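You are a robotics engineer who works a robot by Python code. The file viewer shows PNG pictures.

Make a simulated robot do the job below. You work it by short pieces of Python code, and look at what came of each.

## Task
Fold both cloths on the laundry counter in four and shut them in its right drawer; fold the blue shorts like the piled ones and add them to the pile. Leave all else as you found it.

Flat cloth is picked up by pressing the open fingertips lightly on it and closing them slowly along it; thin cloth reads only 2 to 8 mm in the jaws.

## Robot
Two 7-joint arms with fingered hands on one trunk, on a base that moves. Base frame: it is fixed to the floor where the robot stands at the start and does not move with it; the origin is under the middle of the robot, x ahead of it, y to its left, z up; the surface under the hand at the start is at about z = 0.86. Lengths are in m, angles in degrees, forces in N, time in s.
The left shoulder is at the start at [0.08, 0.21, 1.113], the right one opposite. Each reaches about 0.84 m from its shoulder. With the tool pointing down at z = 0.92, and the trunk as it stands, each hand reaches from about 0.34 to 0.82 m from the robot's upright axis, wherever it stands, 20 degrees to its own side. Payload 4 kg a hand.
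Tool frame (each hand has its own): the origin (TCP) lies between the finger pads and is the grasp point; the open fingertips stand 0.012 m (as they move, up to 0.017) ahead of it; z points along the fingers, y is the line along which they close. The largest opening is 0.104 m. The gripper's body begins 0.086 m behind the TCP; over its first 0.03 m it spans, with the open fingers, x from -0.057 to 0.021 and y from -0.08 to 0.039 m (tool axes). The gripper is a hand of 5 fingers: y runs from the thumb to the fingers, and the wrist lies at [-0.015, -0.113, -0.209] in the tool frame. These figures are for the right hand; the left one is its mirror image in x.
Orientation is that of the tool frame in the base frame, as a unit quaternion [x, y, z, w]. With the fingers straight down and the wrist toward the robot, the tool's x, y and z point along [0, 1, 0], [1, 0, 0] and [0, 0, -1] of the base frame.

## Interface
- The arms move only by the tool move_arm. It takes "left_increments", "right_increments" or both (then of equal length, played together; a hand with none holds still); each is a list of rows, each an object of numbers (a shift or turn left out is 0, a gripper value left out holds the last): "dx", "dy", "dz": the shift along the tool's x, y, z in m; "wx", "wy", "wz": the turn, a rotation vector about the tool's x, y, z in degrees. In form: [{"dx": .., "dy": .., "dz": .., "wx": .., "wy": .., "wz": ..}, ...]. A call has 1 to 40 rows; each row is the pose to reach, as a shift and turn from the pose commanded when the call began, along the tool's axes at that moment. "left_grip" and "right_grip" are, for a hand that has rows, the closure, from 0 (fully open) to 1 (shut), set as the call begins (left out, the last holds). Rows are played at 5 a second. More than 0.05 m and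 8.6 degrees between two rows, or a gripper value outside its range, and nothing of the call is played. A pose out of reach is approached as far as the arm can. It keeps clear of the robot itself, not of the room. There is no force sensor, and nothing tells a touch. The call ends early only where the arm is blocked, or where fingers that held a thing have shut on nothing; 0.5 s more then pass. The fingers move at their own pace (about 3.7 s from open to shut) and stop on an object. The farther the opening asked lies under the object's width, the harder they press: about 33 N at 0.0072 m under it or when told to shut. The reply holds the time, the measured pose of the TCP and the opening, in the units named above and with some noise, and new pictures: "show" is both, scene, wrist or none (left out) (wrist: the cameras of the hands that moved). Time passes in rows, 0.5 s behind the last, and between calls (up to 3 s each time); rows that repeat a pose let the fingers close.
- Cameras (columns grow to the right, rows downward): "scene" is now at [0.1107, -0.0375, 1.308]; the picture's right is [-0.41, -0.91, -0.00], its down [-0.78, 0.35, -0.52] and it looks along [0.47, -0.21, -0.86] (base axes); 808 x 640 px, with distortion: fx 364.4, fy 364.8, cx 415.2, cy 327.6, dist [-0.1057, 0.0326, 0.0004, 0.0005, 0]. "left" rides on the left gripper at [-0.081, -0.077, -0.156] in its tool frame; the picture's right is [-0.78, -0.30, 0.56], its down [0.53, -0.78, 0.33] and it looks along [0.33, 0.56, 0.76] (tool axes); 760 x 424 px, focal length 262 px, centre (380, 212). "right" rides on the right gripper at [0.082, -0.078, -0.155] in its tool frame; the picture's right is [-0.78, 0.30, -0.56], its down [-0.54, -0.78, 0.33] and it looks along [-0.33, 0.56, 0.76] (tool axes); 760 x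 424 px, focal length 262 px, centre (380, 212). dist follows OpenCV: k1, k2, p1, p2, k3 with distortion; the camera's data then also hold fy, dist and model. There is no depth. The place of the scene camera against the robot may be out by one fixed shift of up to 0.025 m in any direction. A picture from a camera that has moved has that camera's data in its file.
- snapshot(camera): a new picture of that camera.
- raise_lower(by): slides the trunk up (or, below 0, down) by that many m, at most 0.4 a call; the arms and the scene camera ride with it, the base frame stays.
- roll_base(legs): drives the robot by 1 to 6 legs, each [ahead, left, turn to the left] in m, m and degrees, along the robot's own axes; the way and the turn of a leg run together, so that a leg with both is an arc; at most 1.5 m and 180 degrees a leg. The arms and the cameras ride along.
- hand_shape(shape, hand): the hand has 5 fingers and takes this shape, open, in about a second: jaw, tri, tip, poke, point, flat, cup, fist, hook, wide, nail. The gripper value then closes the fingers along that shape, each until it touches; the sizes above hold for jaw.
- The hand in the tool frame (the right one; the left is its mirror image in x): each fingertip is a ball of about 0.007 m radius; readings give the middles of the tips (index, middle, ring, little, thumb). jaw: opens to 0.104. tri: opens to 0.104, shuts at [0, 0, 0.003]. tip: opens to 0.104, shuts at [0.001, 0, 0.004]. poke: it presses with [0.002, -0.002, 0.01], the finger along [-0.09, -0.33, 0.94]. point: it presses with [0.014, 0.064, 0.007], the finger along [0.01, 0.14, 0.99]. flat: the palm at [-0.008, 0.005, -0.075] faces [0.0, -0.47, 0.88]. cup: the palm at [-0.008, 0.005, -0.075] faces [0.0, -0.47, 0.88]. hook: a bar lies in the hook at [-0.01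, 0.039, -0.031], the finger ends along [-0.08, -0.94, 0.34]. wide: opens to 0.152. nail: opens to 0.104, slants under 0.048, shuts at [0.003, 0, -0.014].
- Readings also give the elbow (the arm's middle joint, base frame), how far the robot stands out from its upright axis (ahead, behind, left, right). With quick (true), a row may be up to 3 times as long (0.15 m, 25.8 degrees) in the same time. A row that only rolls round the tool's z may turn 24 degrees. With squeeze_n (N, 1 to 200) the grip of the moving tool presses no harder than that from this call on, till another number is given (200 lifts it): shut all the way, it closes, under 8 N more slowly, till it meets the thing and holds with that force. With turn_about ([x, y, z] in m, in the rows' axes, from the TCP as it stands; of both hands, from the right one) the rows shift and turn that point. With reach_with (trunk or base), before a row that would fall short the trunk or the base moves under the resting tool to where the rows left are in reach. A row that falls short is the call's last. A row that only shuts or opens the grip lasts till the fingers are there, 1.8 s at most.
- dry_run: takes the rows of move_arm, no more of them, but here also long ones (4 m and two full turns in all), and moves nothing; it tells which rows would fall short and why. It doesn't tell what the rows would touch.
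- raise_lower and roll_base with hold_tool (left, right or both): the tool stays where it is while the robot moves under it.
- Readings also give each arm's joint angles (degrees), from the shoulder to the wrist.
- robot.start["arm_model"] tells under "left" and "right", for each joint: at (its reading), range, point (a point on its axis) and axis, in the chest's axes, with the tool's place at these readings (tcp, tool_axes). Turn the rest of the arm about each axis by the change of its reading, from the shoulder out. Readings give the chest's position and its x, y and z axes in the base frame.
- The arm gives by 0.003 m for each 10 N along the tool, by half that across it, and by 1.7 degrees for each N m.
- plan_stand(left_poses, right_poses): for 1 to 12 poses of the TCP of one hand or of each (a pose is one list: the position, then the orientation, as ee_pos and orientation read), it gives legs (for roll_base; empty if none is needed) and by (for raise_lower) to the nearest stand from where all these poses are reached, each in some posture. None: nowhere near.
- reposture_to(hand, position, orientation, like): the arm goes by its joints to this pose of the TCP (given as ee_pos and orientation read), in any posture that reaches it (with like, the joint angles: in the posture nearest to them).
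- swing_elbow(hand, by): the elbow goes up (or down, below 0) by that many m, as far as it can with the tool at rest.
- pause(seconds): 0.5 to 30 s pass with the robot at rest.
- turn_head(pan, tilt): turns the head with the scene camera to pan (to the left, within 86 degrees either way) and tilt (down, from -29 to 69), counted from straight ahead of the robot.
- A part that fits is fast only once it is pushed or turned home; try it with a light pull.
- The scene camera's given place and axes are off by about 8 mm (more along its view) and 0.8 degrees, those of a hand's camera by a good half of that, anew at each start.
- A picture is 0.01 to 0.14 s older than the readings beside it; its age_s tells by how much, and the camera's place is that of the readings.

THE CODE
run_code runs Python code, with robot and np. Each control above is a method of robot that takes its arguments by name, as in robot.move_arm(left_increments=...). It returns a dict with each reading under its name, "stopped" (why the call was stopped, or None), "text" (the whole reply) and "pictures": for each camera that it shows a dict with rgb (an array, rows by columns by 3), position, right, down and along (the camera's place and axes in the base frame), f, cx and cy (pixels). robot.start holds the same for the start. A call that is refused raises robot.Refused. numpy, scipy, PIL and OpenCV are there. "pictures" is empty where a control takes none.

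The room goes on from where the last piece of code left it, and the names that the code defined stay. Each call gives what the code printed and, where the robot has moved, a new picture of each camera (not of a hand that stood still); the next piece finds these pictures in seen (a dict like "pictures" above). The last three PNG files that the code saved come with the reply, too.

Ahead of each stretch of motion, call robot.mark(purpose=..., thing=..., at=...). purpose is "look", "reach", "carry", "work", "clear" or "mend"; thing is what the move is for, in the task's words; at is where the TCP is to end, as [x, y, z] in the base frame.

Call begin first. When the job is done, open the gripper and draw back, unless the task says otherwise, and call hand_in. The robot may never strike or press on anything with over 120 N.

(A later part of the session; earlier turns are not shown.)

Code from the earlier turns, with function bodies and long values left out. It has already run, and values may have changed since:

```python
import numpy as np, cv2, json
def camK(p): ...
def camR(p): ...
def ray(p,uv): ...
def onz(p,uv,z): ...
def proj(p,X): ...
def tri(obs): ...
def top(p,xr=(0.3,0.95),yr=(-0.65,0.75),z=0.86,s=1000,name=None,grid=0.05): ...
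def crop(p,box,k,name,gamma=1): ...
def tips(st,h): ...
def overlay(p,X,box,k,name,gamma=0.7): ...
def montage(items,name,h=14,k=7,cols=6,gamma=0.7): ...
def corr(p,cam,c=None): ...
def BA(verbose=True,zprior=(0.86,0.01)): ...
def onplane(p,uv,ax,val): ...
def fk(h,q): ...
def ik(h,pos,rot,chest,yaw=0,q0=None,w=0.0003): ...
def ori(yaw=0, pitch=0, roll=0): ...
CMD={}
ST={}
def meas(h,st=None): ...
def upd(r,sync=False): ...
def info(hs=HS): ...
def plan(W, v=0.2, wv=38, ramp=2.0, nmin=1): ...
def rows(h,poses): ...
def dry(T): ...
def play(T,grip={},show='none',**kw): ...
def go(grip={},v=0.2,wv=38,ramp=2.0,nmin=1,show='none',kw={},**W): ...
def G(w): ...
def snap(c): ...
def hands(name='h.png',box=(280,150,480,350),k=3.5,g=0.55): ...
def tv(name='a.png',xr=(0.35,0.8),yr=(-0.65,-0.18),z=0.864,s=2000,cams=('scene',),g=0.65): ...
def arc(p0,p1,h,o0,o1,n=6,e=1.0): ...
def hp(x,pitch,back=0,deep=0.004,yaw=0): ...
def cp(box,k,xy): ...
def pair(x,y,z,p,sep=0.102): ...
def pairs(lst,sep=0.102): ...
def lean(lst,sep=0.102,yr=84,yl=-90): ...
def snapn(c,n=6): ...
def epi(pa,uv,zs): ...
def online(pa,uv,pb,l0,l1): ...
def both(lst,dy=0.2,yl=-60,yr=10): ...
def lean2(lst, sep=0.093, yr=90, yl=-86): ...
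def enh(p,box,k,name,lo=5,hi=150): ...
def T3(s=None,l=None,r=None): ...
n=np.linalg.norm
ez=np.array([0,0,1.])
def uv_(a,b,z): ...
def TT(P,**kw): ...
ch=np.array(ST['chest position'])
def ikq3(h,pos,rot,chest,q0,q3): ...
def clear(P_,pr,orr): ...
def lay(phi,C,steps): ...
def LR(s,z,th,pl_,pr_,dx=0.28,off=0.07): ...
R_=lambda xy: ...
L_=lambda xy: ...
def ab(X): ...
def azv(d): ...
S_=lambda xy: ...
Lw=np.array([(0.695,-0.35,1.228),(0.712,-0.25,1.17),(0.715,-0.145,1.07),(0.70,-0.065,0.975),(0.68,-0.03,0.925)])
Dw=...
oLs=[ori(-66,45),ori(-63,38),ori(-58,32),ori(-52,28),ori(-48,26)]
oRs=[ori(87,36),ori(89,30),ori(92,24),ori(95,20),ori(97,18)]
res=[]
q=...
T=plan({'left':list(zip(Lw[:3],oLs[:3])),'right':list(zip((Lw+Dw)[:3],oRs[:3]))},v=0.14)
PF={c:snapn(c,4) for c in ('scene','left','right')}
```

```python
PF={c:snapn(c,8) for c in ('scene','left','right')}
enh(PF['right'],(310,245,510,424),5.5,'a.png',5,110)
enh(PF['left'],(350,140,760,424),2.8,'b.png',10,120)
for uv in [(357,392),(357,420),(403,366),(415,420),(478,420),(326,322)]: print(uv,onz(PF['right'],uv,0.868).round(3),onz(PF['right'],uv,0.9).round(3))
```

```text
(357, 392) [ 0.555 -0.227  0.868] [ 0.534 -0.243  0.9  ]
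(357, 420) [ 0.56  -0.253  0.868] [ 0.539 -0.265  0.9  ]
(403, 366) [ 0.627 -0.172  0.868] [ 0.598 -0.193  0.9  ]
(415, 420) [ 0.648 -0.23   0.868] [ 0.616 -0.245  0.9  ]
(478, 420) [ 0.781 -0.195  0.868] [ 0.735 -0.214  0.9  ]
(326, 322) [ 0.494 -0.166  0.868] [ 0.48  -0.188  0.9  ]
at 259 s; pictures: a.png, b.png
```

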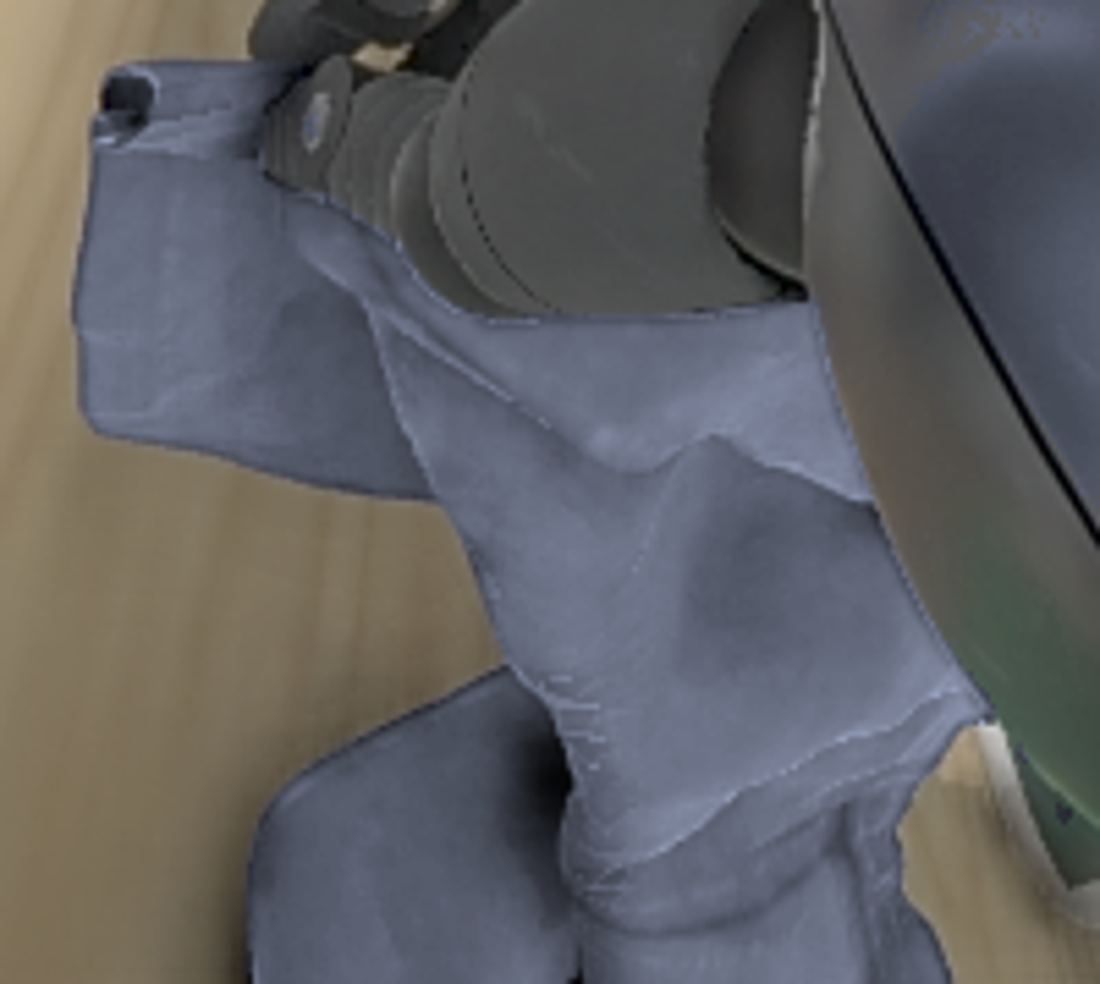

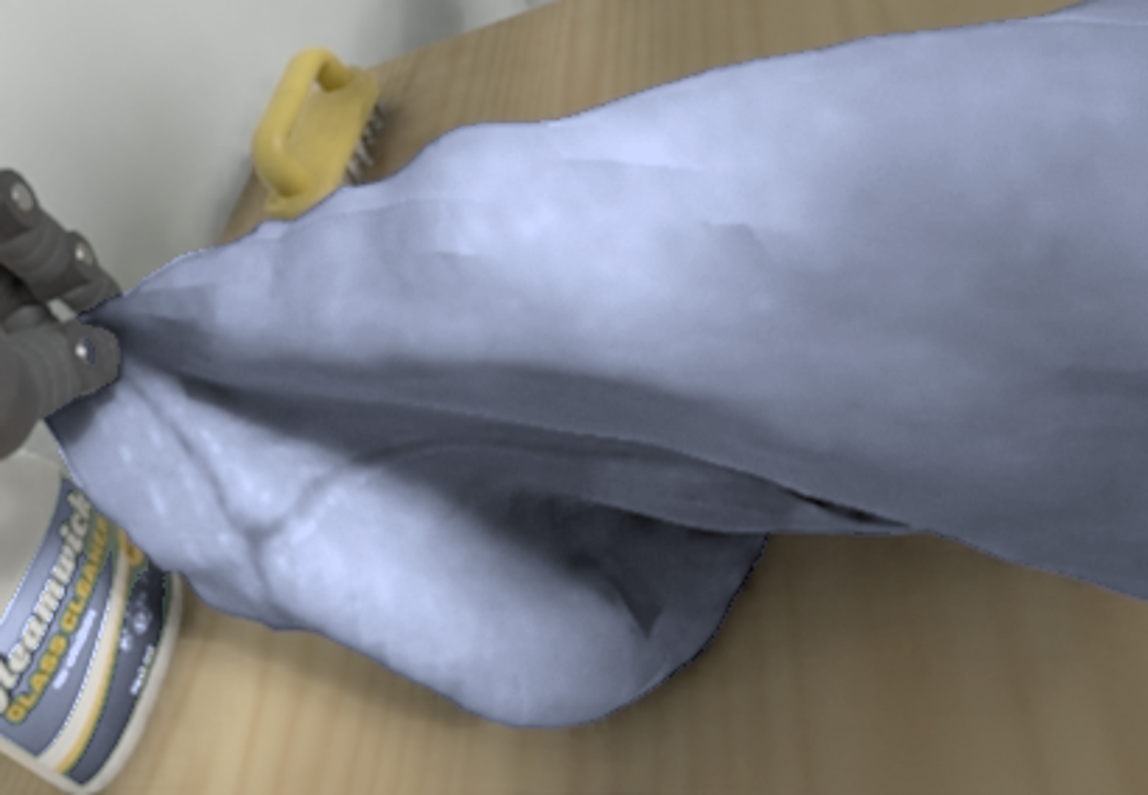

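```python
T=plan({'left':list(zip(Lw[3:],oLs[3:])),'right':list(zip((Lw+Dw)[3:],oRs[3:]))},v=0.14)
d=dry(T)
play(T); info()
PF={c:snapn(c,6) for c in ('scene','left','right')}
enh(PF['scene'],(340,280,600,490),4.4,'a.png',10,130)
```

```text
9 rows; dry: every row is in reach
left fingertips at the last pose, as now bent (base frame): [[0.68, -0.04, 0.924], [0.69, -0.024, 0.923], [0.701, -0.01, 0.926], [0.709, 0.003, 0.937], [0.677, -0.026, 0.92]]
right fingertips at the last pose, as now bent (base frame): [[0.412, -0.132, 0.986], [0.432, -0.133, 0.987], [0.446, -0.134, 0.989], [0.461, -0.135, 1.002], [0.42, -0.142, 0.984]]
left [ 0.6801 -0.0292  0.9261] dev mm [0.1 0.8 1.1] ang 0.2 w 0.0 q [-23.4, 33.8, 58.2, 75.0, 33.9, -82.8, -82.0] elb [0.311, -0.04, 1.028]
   tips [[-6.9, 6.7, 5.2], [11.7, 2.6, 4.3], [27.9, 0.6, -0.1], [-1.0, -6.9, 3.4]] z [0.9243 0.9234 0.9265 0.9371 0.92  ]
right [ 0.4194 -0.1365  0.9888] dev mm [-0.6  1.5 -0.2] ang 0.3 w 0.0 q [33.6, 92.5, -122.0, 108.4, -27.5, 17.8, 97.7] elb [0.41, -0.561, 1.307]
   tips [[7.2, 5.4, 5.6], [-13.1, 1.8, 3.2], [-26.4, 0.1, 0.5], [-0.4, -5.5, 2.7]] z [0.9851 0.9863 0.9883 1.0006 0.9845]
t 262.1 stopped None base [0.0921, -0.1693, 0.2] chest [0.0952, -0.1704, 1.2827]
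at 262 s; pictures: scene, right, left, a.png
```

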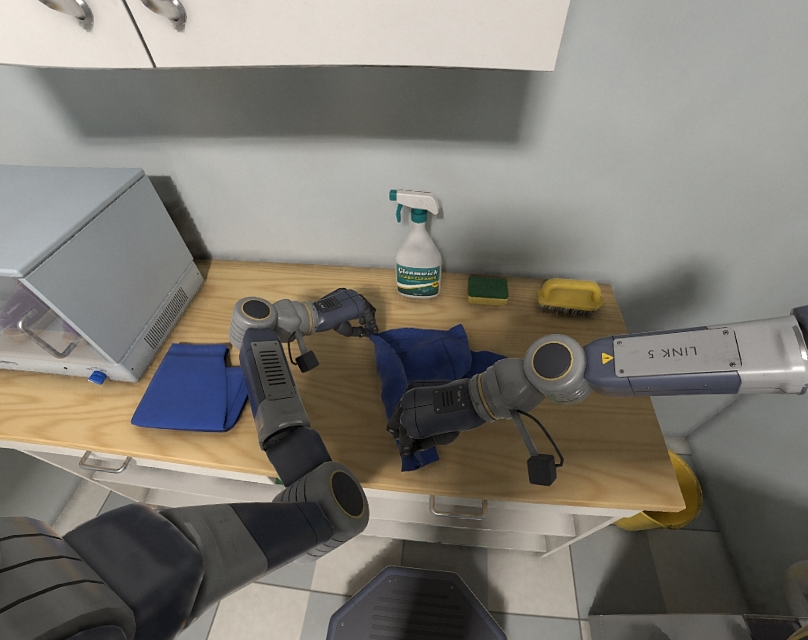

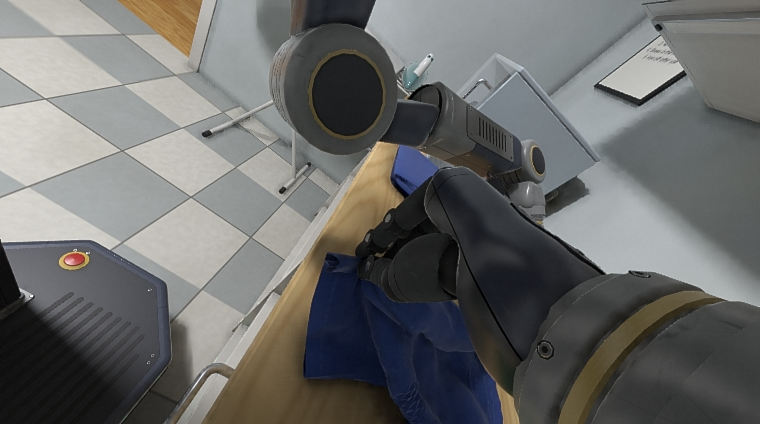

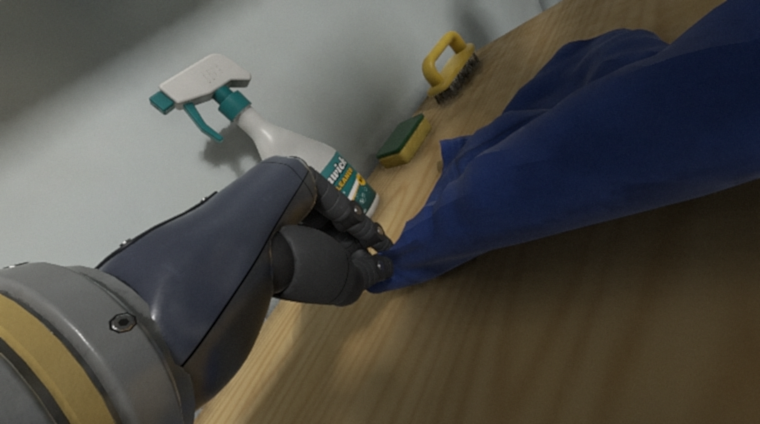

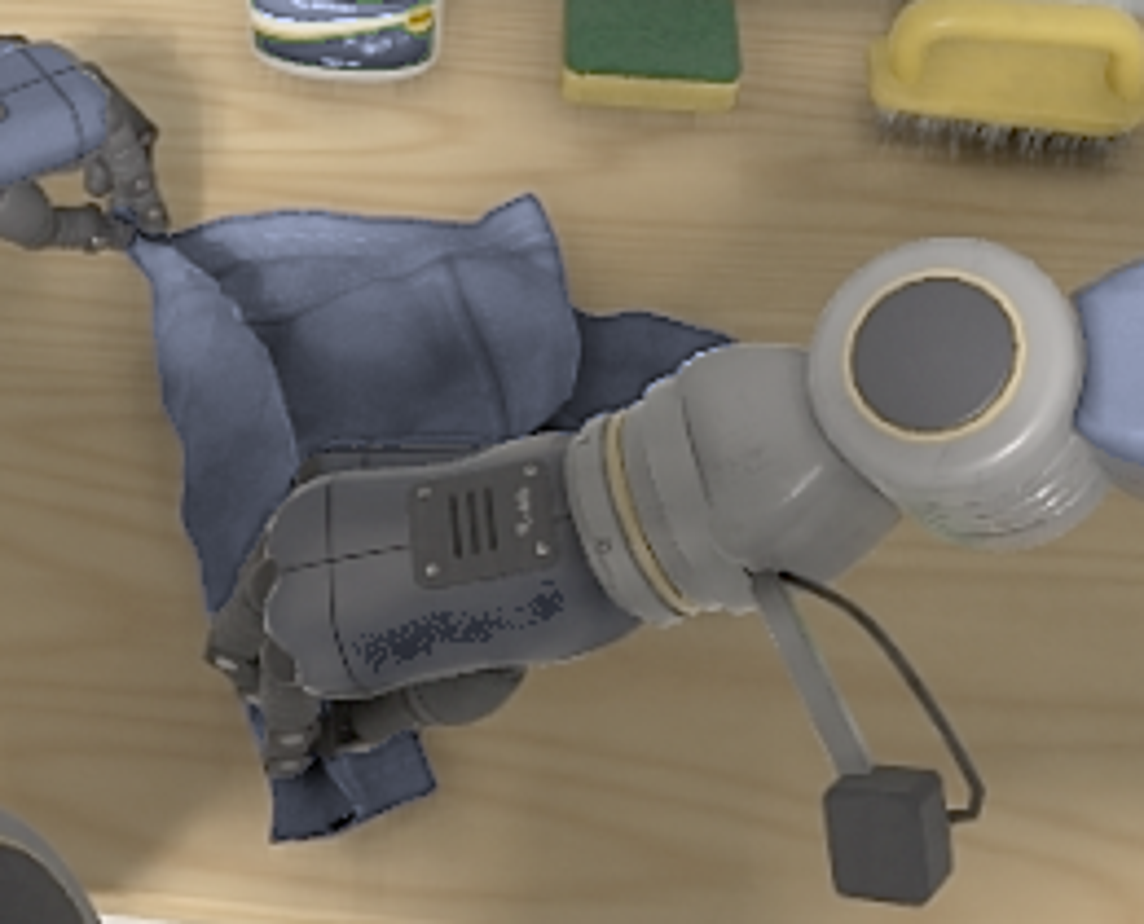

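```python
PF={c:snapn(c,16) for c in ('scene','left','right')}
enh(PF['scene'],(362,312,512,402),8,'a.png',25,125)
enh(PF['left'],(370,10,700,300),3.6,'b.png',8,100)
enh(PF['right'],(290,245,520,424),5,'c.png',10,90)
print('W2',TT(PF,scene=((340,280),4.4,(532,195)),left=((0,0),1,(441,141))))
```

```text
W2 (array([ 0.74 , -0.217,  0.893]), array([0., 0.]))
at 262 s; pictures: a.png, b.png, c.png
```

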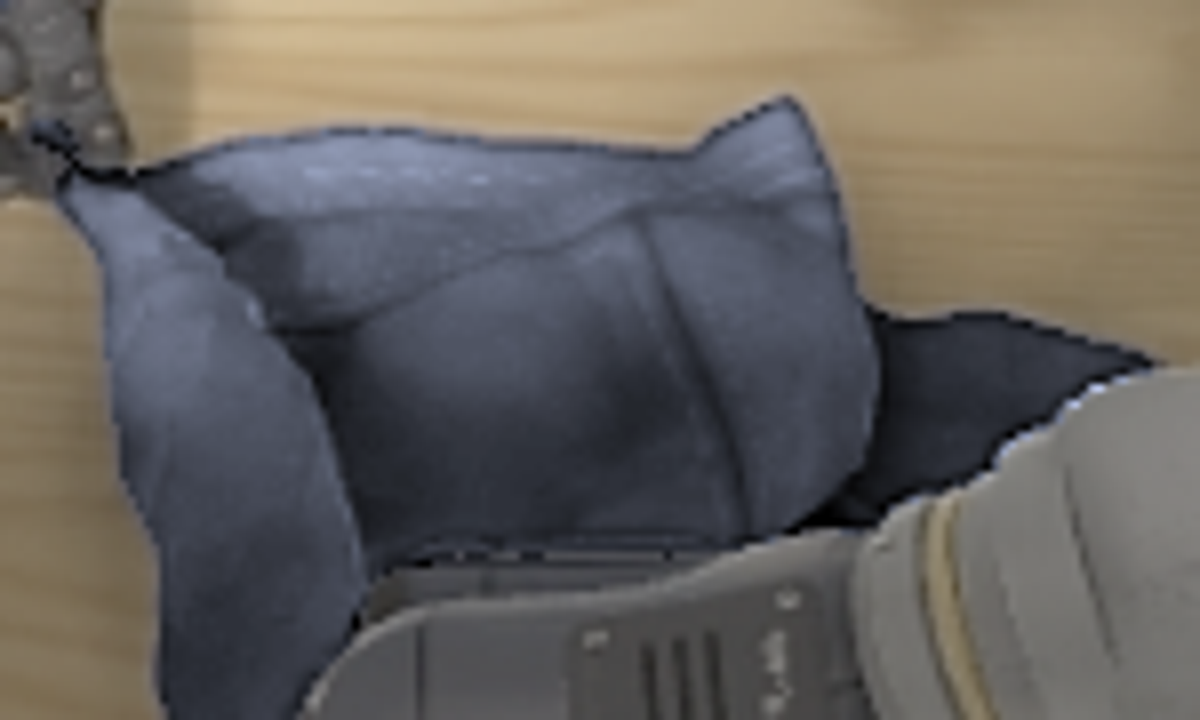

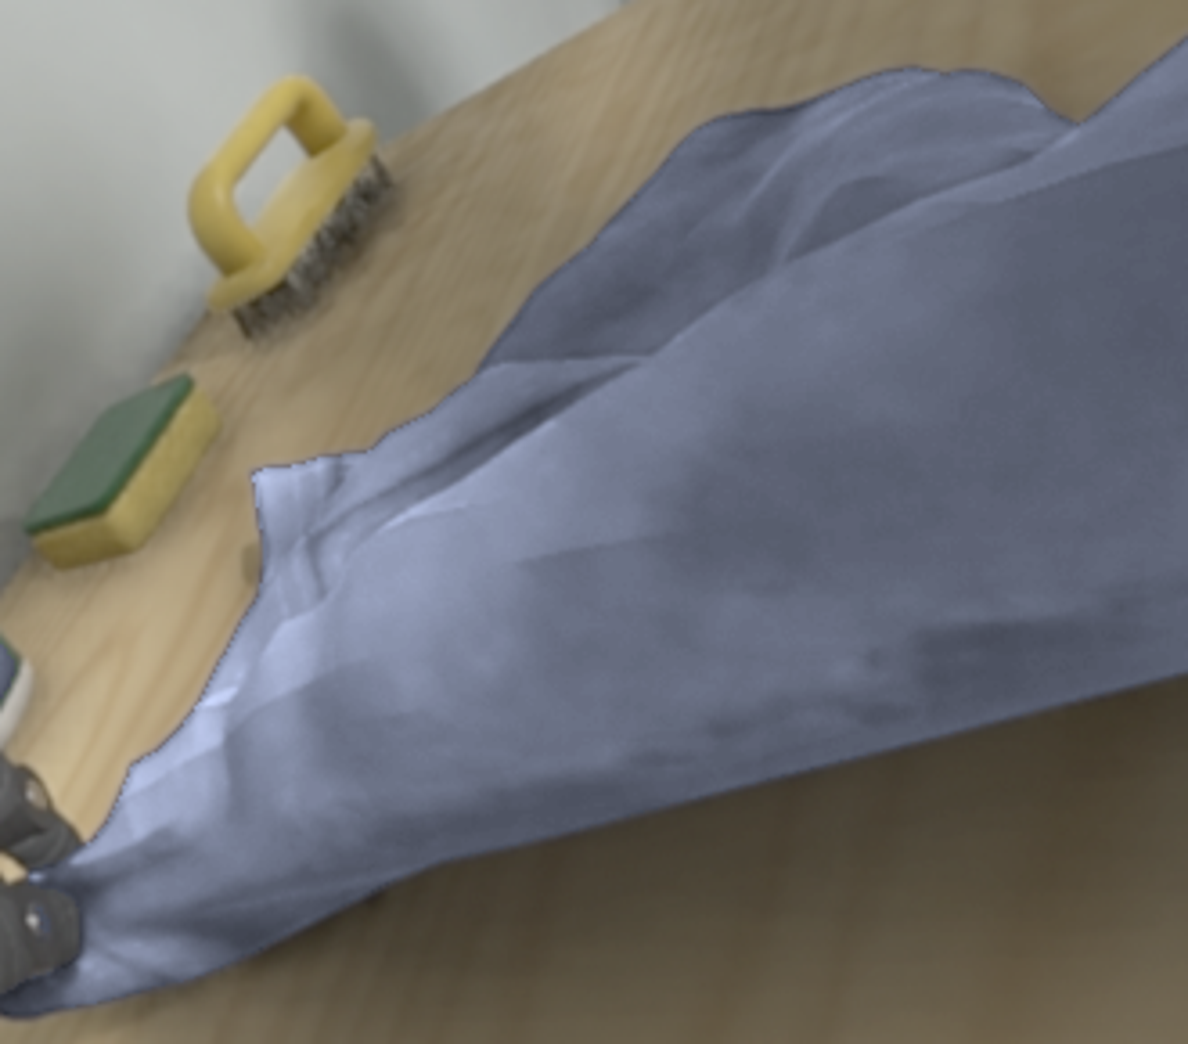

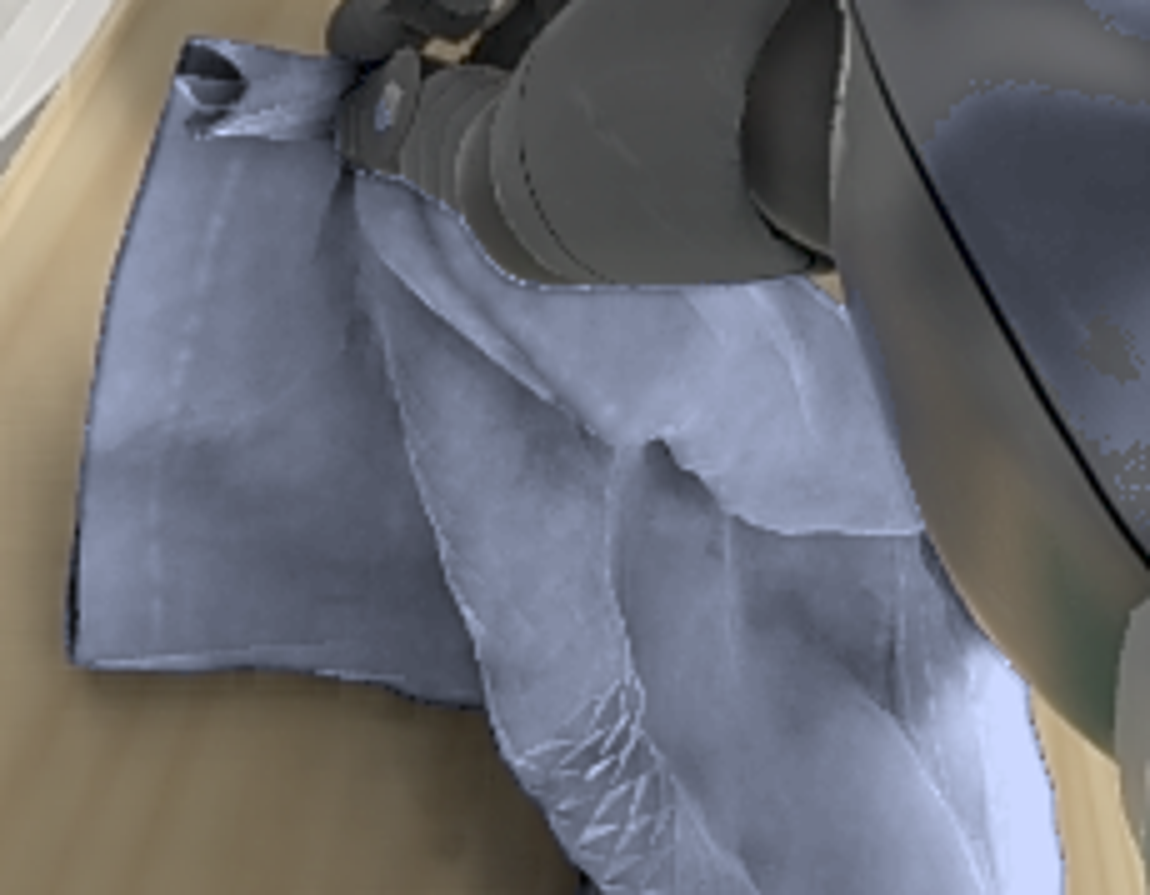

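```python
S_=lambda xy:((362,312),8,xy); L_=lambda xy:((370,10),3.6,xy); R_=lambda xy:((290,245),5,xy)
for nm,kw in {'junction':dict(scene=S_((640,215)),left=L_((305,540))),'seam low':dict(scene=S_((740,500)),left=L_((620,375))),'foldend':dict(scene=S_((835,200)),left=L_((335,455))),
  'band dip':dict(scene=S_((690,155)),left=L_((260,585))),'hip':dict(scene=S_((878,370)),left=L_((480,370))),'low edge':dict(scene=S_((1000,312)),left=L_((700,125)))}.items():
    X,e=TT(PF,**kw); print(nm,X,e,round(float(n(X-CMD['left'][0])),3))
print('inner3',TT(PF,scene=((340,280),4.4,(435,790)),right=R_((72,665))))
for uv in [(710,125),(900,68),(1000,72),(1075,120)]: print(onz(PF['left'],cp((370,10),3.6,uv),0.87).round(3),onz(PF['left'],cp((370,10),3.6,uv),0.885).round(3))
crop(PF['scene'],(360,315,410,365),18,'a.png',0.5)
crop(PF['left'],(350,210,450,310),9,'b.png',0.45)
```

```text
junction [ 0.703 -0.177  0.888] [1.7 1.7] 0.153
seam low [ 0.619 -0.206  0.892] [5.6 5.6] 0.189
foldend [ 0.718 -0.229  0.882] [2. 2.] 0.207
band dip [ 0.743 -0.191  0.865] [0.9 0.9] 0.183
hip [ 0.665 -0.24   0.887] [6.2 6.2] 0.214
low edge [ 0.624 -0.262  0.931] [17. 17.] 0.239
inner3 (array([ 0.447, -0.184,  0.879]), array([0.6, 0.6]))
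[ 0.643 -0.388  0.87 ] [ 0.633 -0.35   0.885]
[ 0.592 -0.366  0.87 ] [ 0.586 -0.33   0.885]
[ 0.57  -0.337  0.87 ] [ 0.566 -0.303  0.885]
[ 0.555 -0.297  0.87 ] [ 0.553 -0.267  0.885]
at 262 s; pictures: a.png, b.png
```

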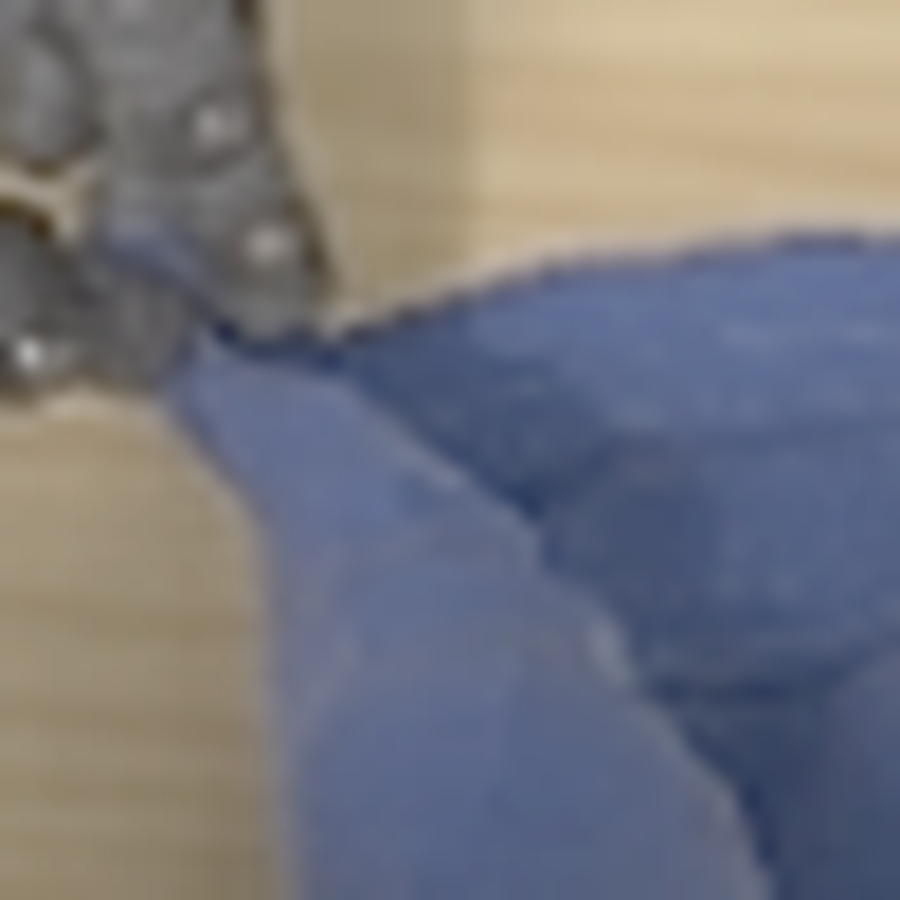

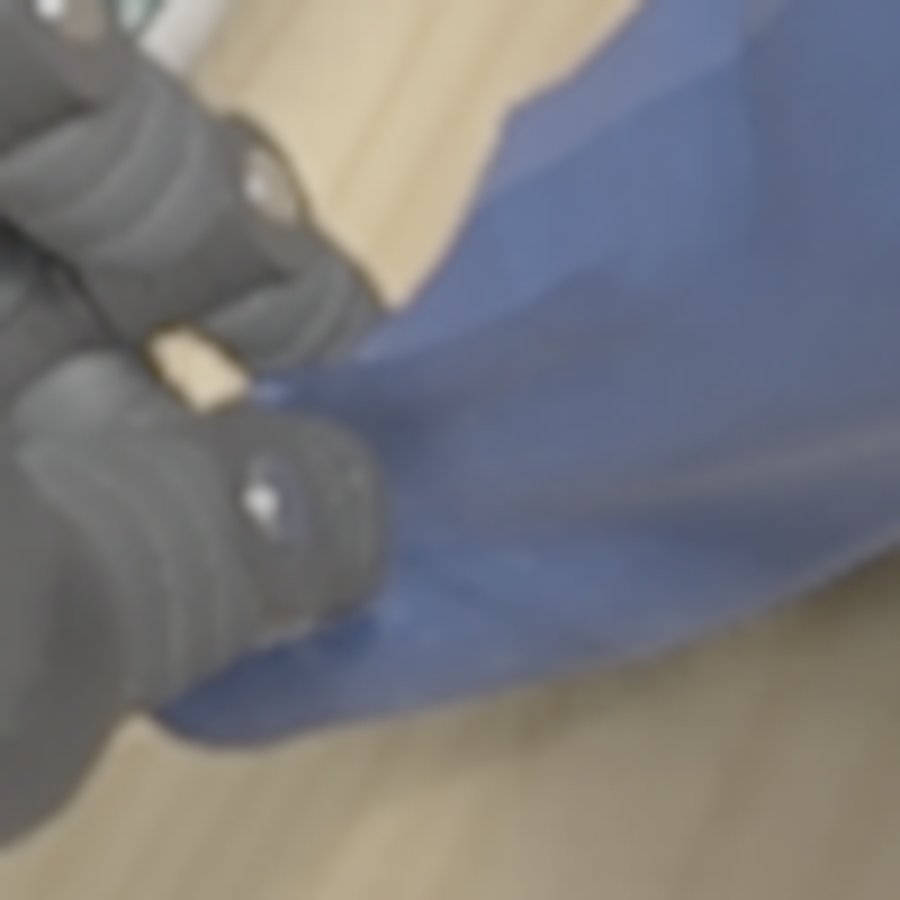

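```python
q=np.array(ST['left_joint angles'])
print('now',clear(ikq3('left',*CMD['left'],ch,q,58)[2],*CMD['right']))
for L,ol,Rr,orr in [((0.70,0.0,0.885),ori(-55,8),(0.447,-0.095,0.935),ori(97,22)),((0.70,0.0,0.885),ori(-65,8),(0.447,-0.095,0.935),ori(97,22)),((0.71,-0.01,0.885),ori(-65,5),(0.457,-0.105,0.935),ori(97,25))]:
    qq,e,P_=ikq3('left',L,ol,ch,q,55); print(qq.round(),e,P_[3].round(3),clear(P_,np.array(Rr),orr),n(np.array(L)-Rr))
```

```text
now 0.049599198604474454
[-15.  47.  55.  57.   8. -84. -87.] 1.3321816231188394e-06 [ 0.373 -0.029  1.069] 0.02537613853619282 0.27483449565147383
[-10.  51.  55.  48.   5. -88. -95.] 1.9744679621528453e-06 [ 0.394 -0.016  1.086] 0.029639105959446355 0.27483449565147383
[-11.  54.  55.  45.   1. -86. -93.] 2.2413711377061363e-06 [ 0.401 -0.021  1.096] 0.041864335175723744 0.27483449565147383
at 262 s; pictures: none, as the robot has not moved
```

```python
oL=ori(-68,5); pL=np.array([0.71,-0.01,0.884])
T=plan({'left':[(pL,oL)],'right':[((0.457,-0.105,0.935),ori(97,25))]},v=0.08)
d=dry(T)
if 'every row is in reach' in d['text']:
    robot.mark(purpose='mend',thing='blue shorts',at=pL.tolist())
    play(T)
    hd=azv(-68)
    seq=[(pL-hd*0.002,oL),(pL-hd*0.005,oL),(pL-hd*0.009+0.003*ez,oL),(pL-hd*0.012+0.012*ez,oL),(pL-hd*0.011+0.026*ez,oL),(pL-hd*0.006+0.04*ez,oL),(pL+0.048*ez,oL),(pL+hd*0.004+0.05*ez,oL)]
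    play({'left':seq},grip={'left':G(0.055)}); info()
    PG={c:snapn(c,10) for c in ('scene','left','right')}
    enh(PG['scene'],(340,290,520,420),6.5,'a.png',20,125)
    enh(PG['left'],(320,90,680,424),3.2,'b.png',8,100)
```

```text
7 rows; dry: every row is in reach
left fingertips at the last pose, as now bent (base frame): [[0.706, -0.019, 0.88], [0.721, -0.007, 0.881], [0.736, 0.001, 0.885], [0.75, 0.007, 0.897], [0.707, -0.003, 0.881]]
right fingertips at the last pose, as now bent (base frame): [[0.449, -0.099, 0.933], [0.469, -0.1, 0.933], [0.483, -0.101, 0.935], [0.498, -0.103, 0.948], [0.457, -0.108, 0.93]]
left [ 0.7121 -0.013   0.9348] dev mm [0.6 0.7 0.8] ang 0.4 w 0.0545 q [-7.8, 53.4, 40.7, 50.0, 10.7, -93.2, -87.0] elb [0.4, -0.006, 1.093]
   tips [[-5.8, 34.6, 4.3], [11.5, 35.1, 4.0], [26.7, 34.8, -0.2], [0.4, -35.8, 3.0]] z [0.9337 0.9341 0.9383 0.9499 0.9285]
right [ 0.4565 -0.1046  0.9355] dev mm [-0.5  0.4  0.5] ang 0.4 w 0.0 q [31.9, 73.9, -118.7, 91.6, -28.9, 25.2, 85.9] elb [0.408, -0.55, 1.21]
   tips [[7.2, 5.4, 5.6], [-13.1, 1.8, 3.2], [-26.4, 0.1, 0.5], [-0.4, -5.5, 2.7]] z [0.9326 0.9334 0.9353 0.9474 0.9307]
t 266.6 stopped None base [0.0921, -0.1693, 0.2] chest [0.0957, -0.1704, 1.2837]
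at 267 s; pictures: scene, right, left, a.png, b.png
```

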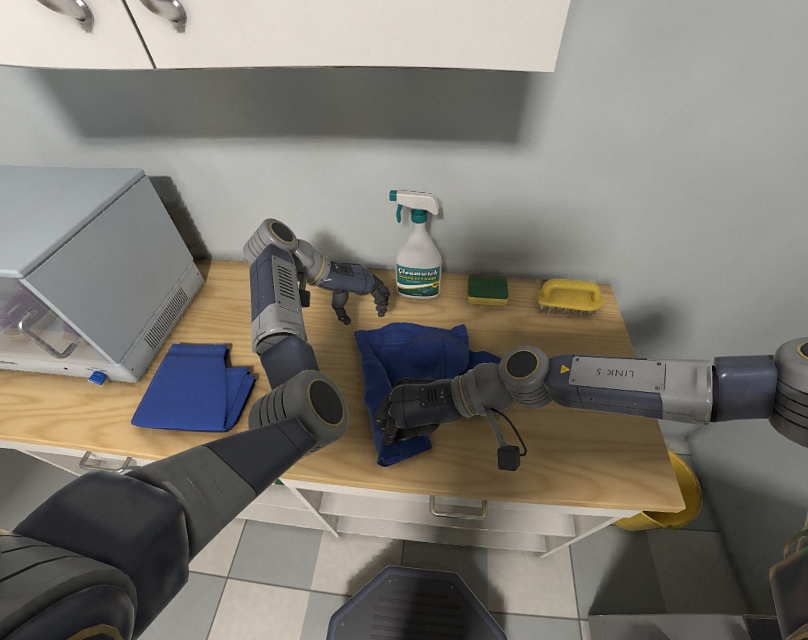

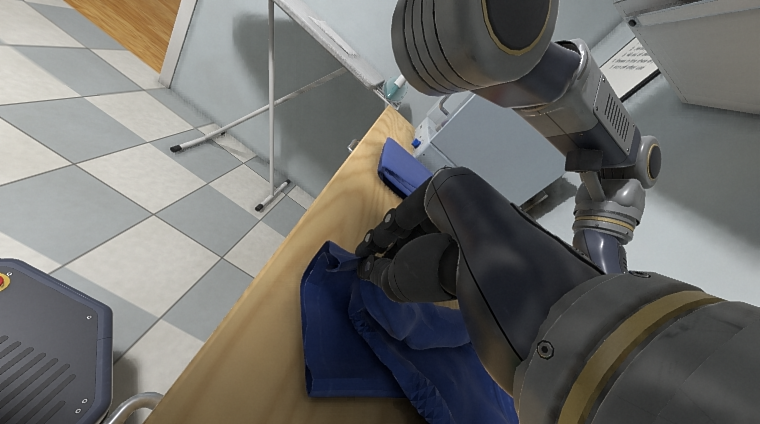

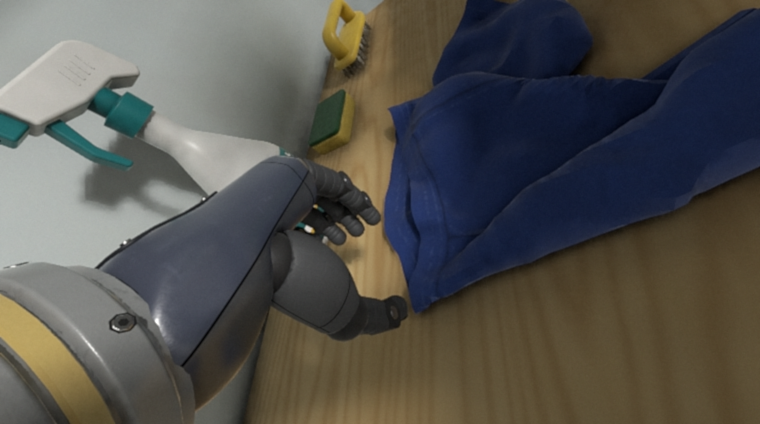

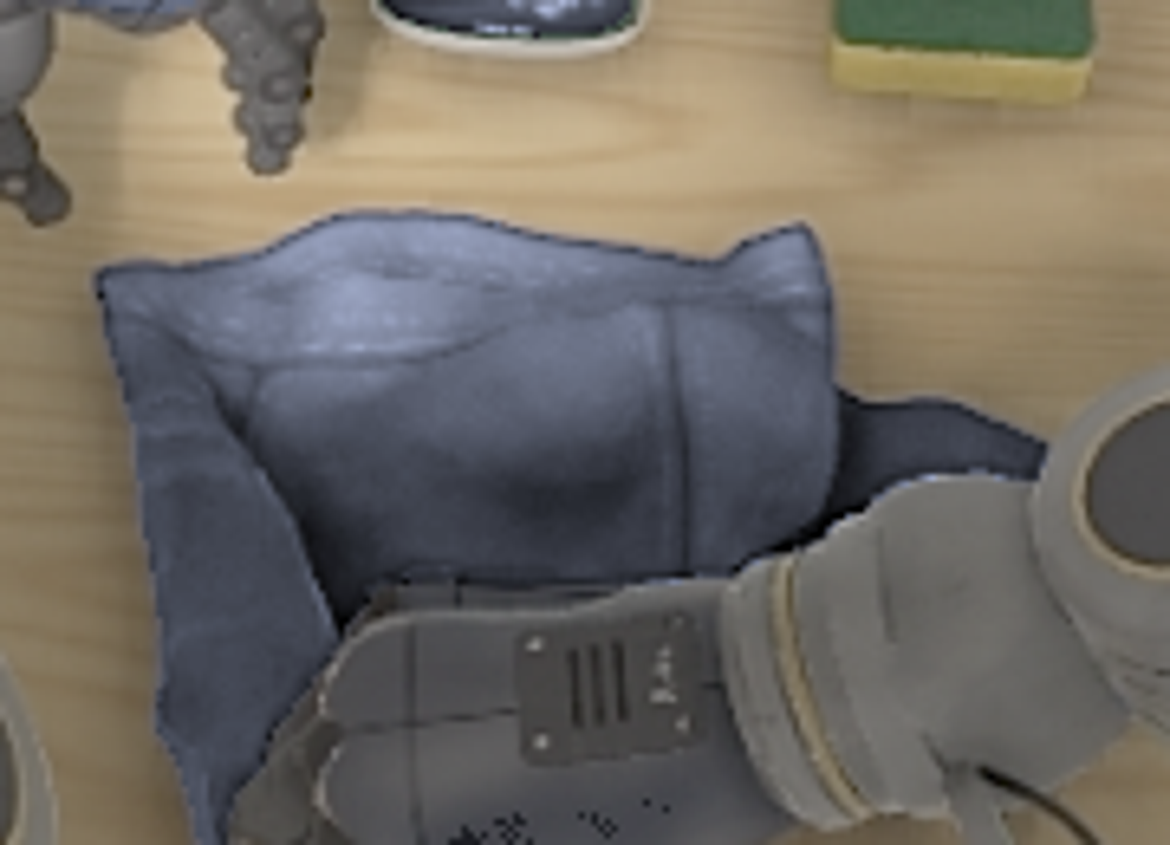

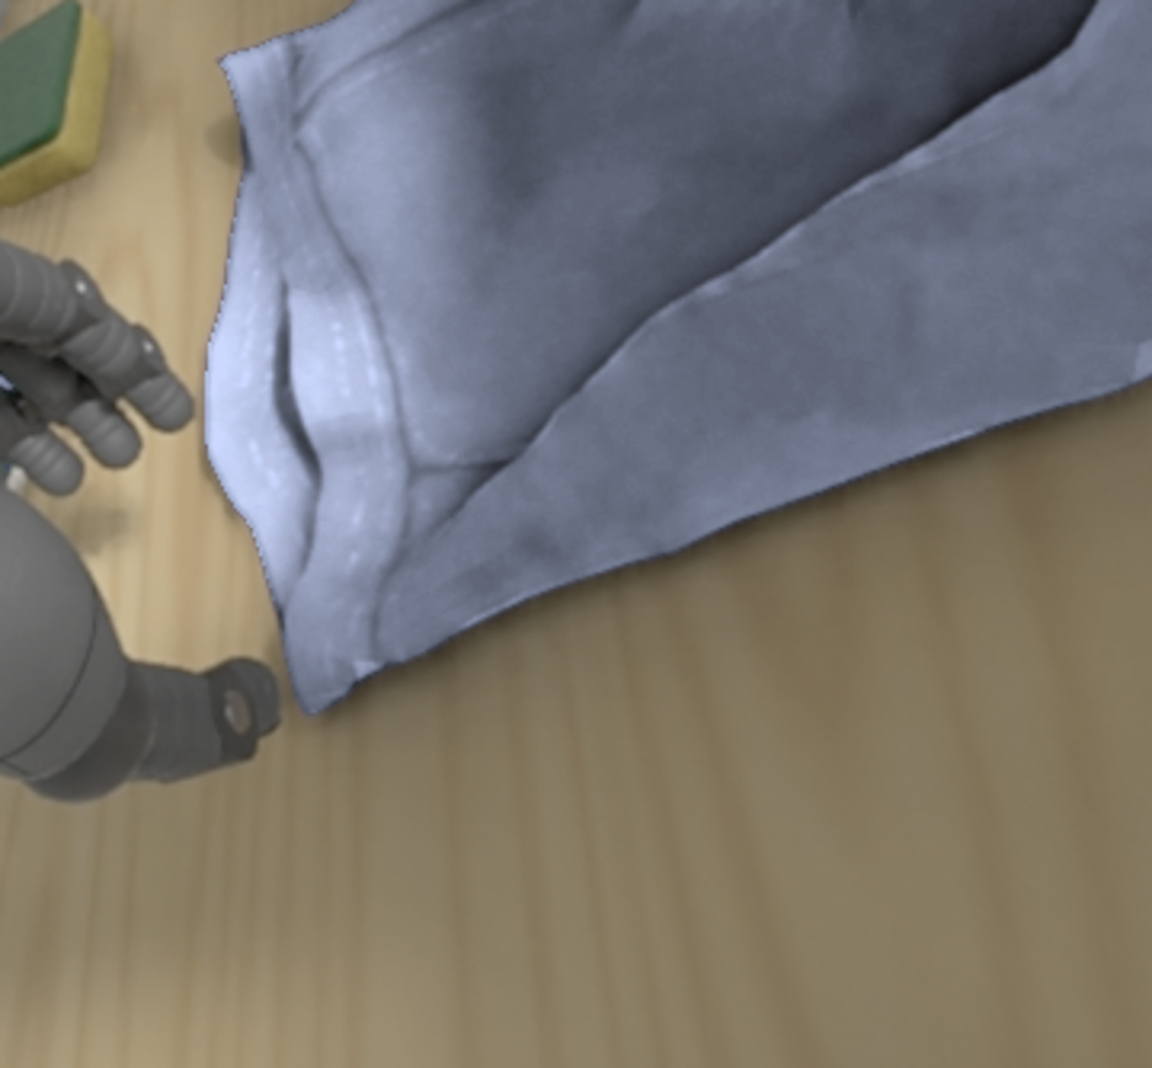

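```python
PG={c:snapn(c,24) for c in ('scene','left')}
enh(PG['scene'],(350,312,440,372),13,'a.png',45,125)
enh(PG['left'],(375,150,495,320),7,'b.png',20,100)
```

```text
at 267 s; pictures: a.png, b.png
```

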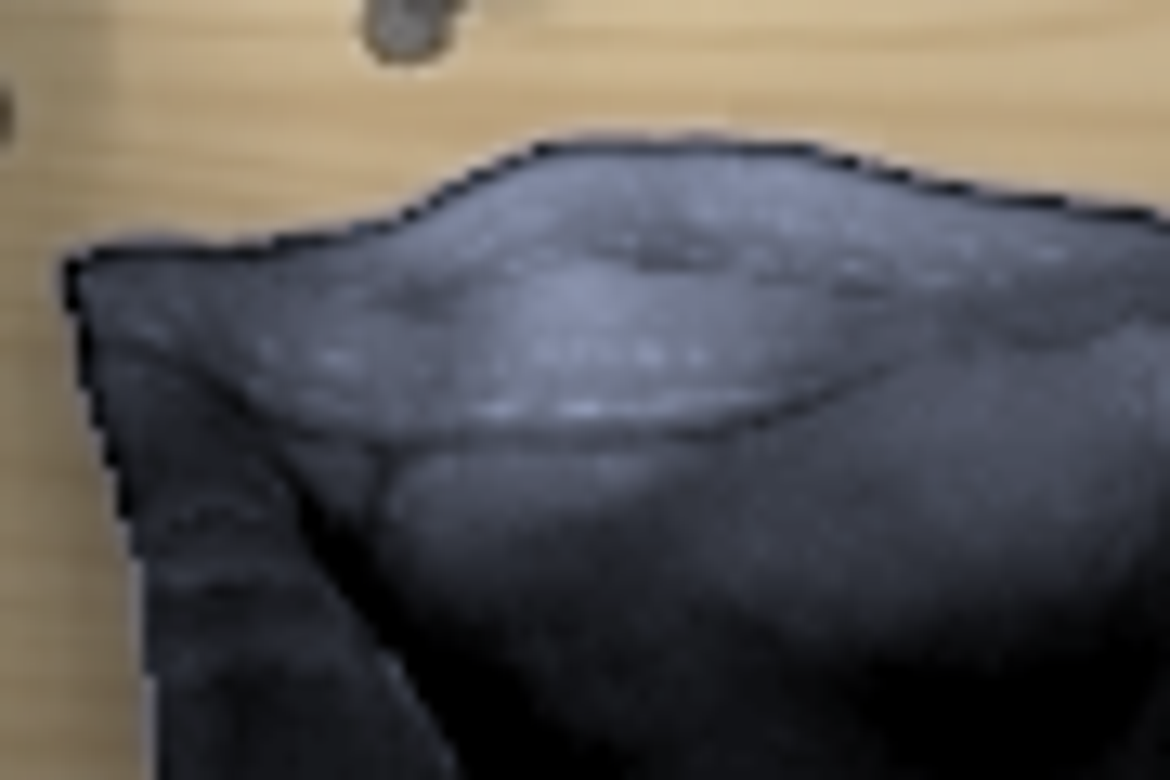

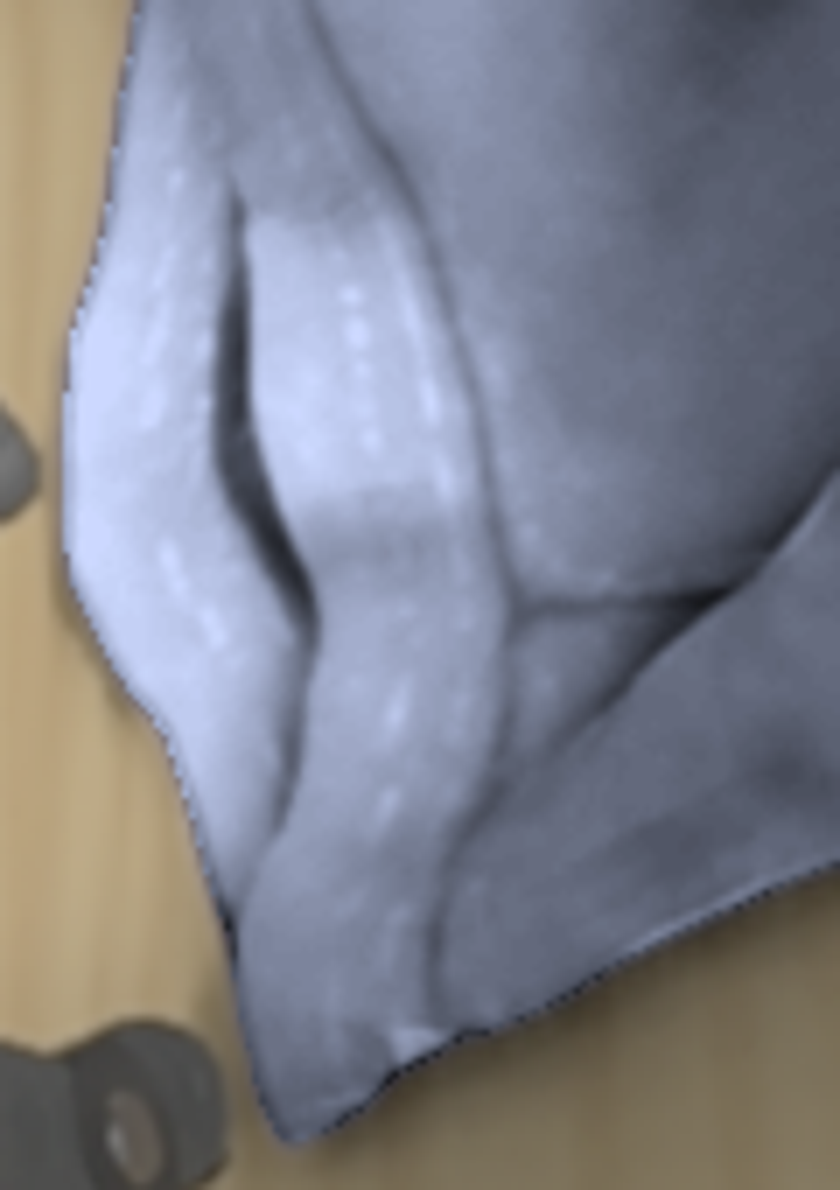

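```python
S_=lambda xy:((350,312),13,xy); L_=lambda xy:((375,150),7,xy)
for nm,kw in {'seam/band':dict(scene=S_((385,445)),left=L_((513,605))),'fold':dict(scene=S_((68,262)),left=L_((293,1140))),'topedge at seam':dict(scene=S_((420,295)),left=L_((315,620))),
 'topedge bump':dict(scene=S_((610,255)),left=L_((250,420))),'topedge end':dict(scene=S_((870,292)),left=L_((235,185))),'lowedge1':dict(scene=S_((535,150)),left=L_((68,570))),'lowedge2':dict(scene=S_((800,150)),left=L_((72,330))),
 'flap':dict(scene=S_((365,620)),left=L_((835,480))),'centre':dict(scene=((340,290),6.5,(668,303)),left=((320,90),3.2,(297,130))),'W2fold':dict(scene=((340,290),6.5,(805,225)),left=((320,90),3.2,(220,62)))}.items():
    X,e=TT(PG,**kw); print(nm,X,e)
print(PG['left']['position'],PG['scene']['position'])
```

```text
seam/band [ 0.682 -0.047  0.874] [0.4 0.4]
fold [0.716 0.014 0.872] [1.1 1.1]
topedge at seam [ 0.708 -0.048  0.879] [1. 1.]
topedge bump [ 0.717 -0.079  0.881] [1.5 1.5]
topedge end [ 0.721 -0.123  0.875] [0.8 0.8]
lowedge1 [ 0.747 -0.063  0.877] [1.5 1.5]
lowedge2 [ 0.753 -0.108  0.872] [0.4 0.4]
flap [ 0.641 -0.051  0.883] [0.5 0.5]
centre [ 0.713 -0.179  0.882] [0.1 0.1]
W2fold [ 0.743 -0.223  0.89 ] [0.6 0.6]
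[0.6045 0.0403 1.0778] [ 0.2228 -0.1632  1.4934]
at 267 s; pictures: none, as the robot has not moved
```

```python
q=np.array(ST['left_joint angles'])
for yaw,pit in [(0,-12),(-15,-12),(-15,-20),(10,-12)]:
  for q3 in (20,40,55):
    qq,e,P_=ikq3('left',(0.705,-0.058,0.88),ori(yaw,pit),ch,q,q3)
    print(yaw,pit,q3,qq.round(),round(e,4),P_[3].round(3),round(clear(P_,*CMD['right']),3),round(clear(P_,np.array([0.45,-0.09,0.895]),ori(97,30)),3), (np.array([0.705,-0.058,0.88])+ori(yaw,pit).apply([-0.081,-0.077,-0.156])).round(3))
```

```text
0 -12 20 [-20.  41.  20.  59. -15. -73.   3.] 0.0 [ 0.344 -0.032  1.045] 0.029 0.058 [ 0.662 -0.139  1.049]
0 -12 40 [-30.  45.  40.  59. -26. -71.  -4.] 0.0 [ 0.342 -0.072  1.06 ] 0.026 0.059 [ 0.662 -0.139  1.049]
0 -12 55 [-35.  50.  55.  59. -35. -68. -10.] 0.0 [ 0.344 -0.102  1.08 ] 0.03 0.063 [ 0.662 -0.139  1.049]
-15 -12 20 [-18.  42.  20.  58.  -7. -74. -14.] 0.0 [ 0.349 -0.025  1.048] 0.037 0.059 [ 0.643 -0.125  1.049]
-15 -12 40 [-27.  46.  40.  58. -19. -72. -22.] 0.0 [ 0.349 -0.066  1.063] 0.031 0.058 [ 0.643 -0.125  1.049]
-15 -12 55 [-33.  50.  55.  58. -28. -70. -28.] 0.0 [ 0.352 -0.096  1.083] 0.034 0.061 [ 0.643 -0.125  1.049]
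-15 -20 20 [-17.  49.  20.  47. -11. -78. -13.] 0.0 [ 0.377 -0.029  1.073] 0.038 0.055 [ 0.666 -0.131  1.053]
-15 -20 40 [-24.  53.  40.  47. -25. -76. -20.] 0.0 [ 0.377 -0.066  1.089] 0.034 0.059 [ 0.666 -0.131  1.053]
-15 -20 55 [-28.  57.  55.  47. -36. -73. -24.] 0.0 [ 0.38  -0.091  1.108] 0.041 0.061 [ 0.666 -0.131  1.053]
10 -12 20 [-22.  42.  20.  59. -20. -74.  15.] 0.0 [ 0.342 -0.036  1.046] 0.025 0.056 [ 0.677 -0.145  1.049]
10 -12 40 [-31.  45.  40.  59. -31. -71.   8.] 0.0 [ 0.34  -0.076  1.061] 0.023 0.059 [ 0.677 -0.145  1.049]
10 -12 55 [-37.  50.  55.  59. -40. -67.   3.] 0.0 [ 0.341 -0.107  1.081] 0.029 0.059 [ 0.677 -0.145  1.049]
at 267 s; pictures: none, as the robot has not moved
```

```python
oS=ori(5,-14); hs=azv(5)
fo=oS.apply([0.002,0.0225,0.0043])   # middle between index and middle tips
def tcp_for(fx,fz,y=-0.0575): return np.array([fx,y+(fx-0.71)*np.tan(np.radians(5)),fz])-fo
p_land=tcp_for(0.734,0.872); p_in=tcp_for(0.702,0.8715)
T=plan({'left':[((0.712,-0.04,0.93),ori(-25,-6)),(p_land+[0.003,0,0.022],oS),(p_land,oS)],'right':[((0.453,-0.097,0.915),ori(97,28)),((0.45,-0.09,0.902),ori(97,30)),((0.45,-0.09,0.90),ori(97,30))]},v=[0.1,0.1,0.05])
d=dry(T)
if 'every row is in reach' in d['text']:
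    robot.mark(purpose='mend',thing='blue shorts',at=p_in.round(3).tolist())
    play(T,grip={'left':G(0.032)}); info()
    PH={c:snapn(c,8) for c in ('scene','left')}
    enh(PH['scene'],(340,290,470,390),8,'a.png',20,125)
    enh(PH['left'],(290,140,520,370),4.6,'b.png',8,100)
```

```text
15 rows; dry: every row is in reach
left fingertips at the last pose, as now bent (base frame): [[0.747, -0.061, 0.87], [0.745, -0.045, 0.87], [0.745, -0.029, 0.874], [0.747, -0.013, 0.885], [0.678, -0.061, 0.888]]
right fingertips at the last pose, as now bent (base frame): [[0.442, -0.084, 0.898], [0.462, -0.085, 0.898], [0.476, -0.086, 0.9], [0.492, -0.089, 0.912], [0.45, -0.093, 0.895]]
left [ 0.7139 -0.0594  0.8826] dev mm [ 0.4 -0.2  1. ] ang 0.1 w 0.0316 q [-29.0, 48.6, 41.2, 54.9, -30.2, -71.5, 1.7] elb [0.354, -0.077, 1.073]
   tips [[-6.7, 23.3, 3.4], [11.2, 22.2, 3.8], [26.9, 24.2, 0.2], [-0.1, -23.8, 3.1]] z [0.8737 0.8735 0.8765 0.8884 0.8853]
right [ 0.4496 -0.09    0.9001] dev mm [-0.4  0.   0.1] ang 0.2 w 0.0 q [33.0, 62.2, -117.0, 84.6, -29.4, 29.3, 77.0] elb [0.386, -0.543, 1.151]
   tips [[7.2, 5.4, 5.6], [-13.1, 1.8, 3.2], [-26.4, 0.1, 0.5], [-0.4, -5.5, 2.7]] z [0.8979 0.8982 0.8997 0.9114 0.895 ]
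t 270.1 stopped None base [0.0921, -0.1693, 0.1] chest [0.0954, -0.1708, 1.2829]
at 270 s; pictures: scene, right, left, a.png, b.png
```

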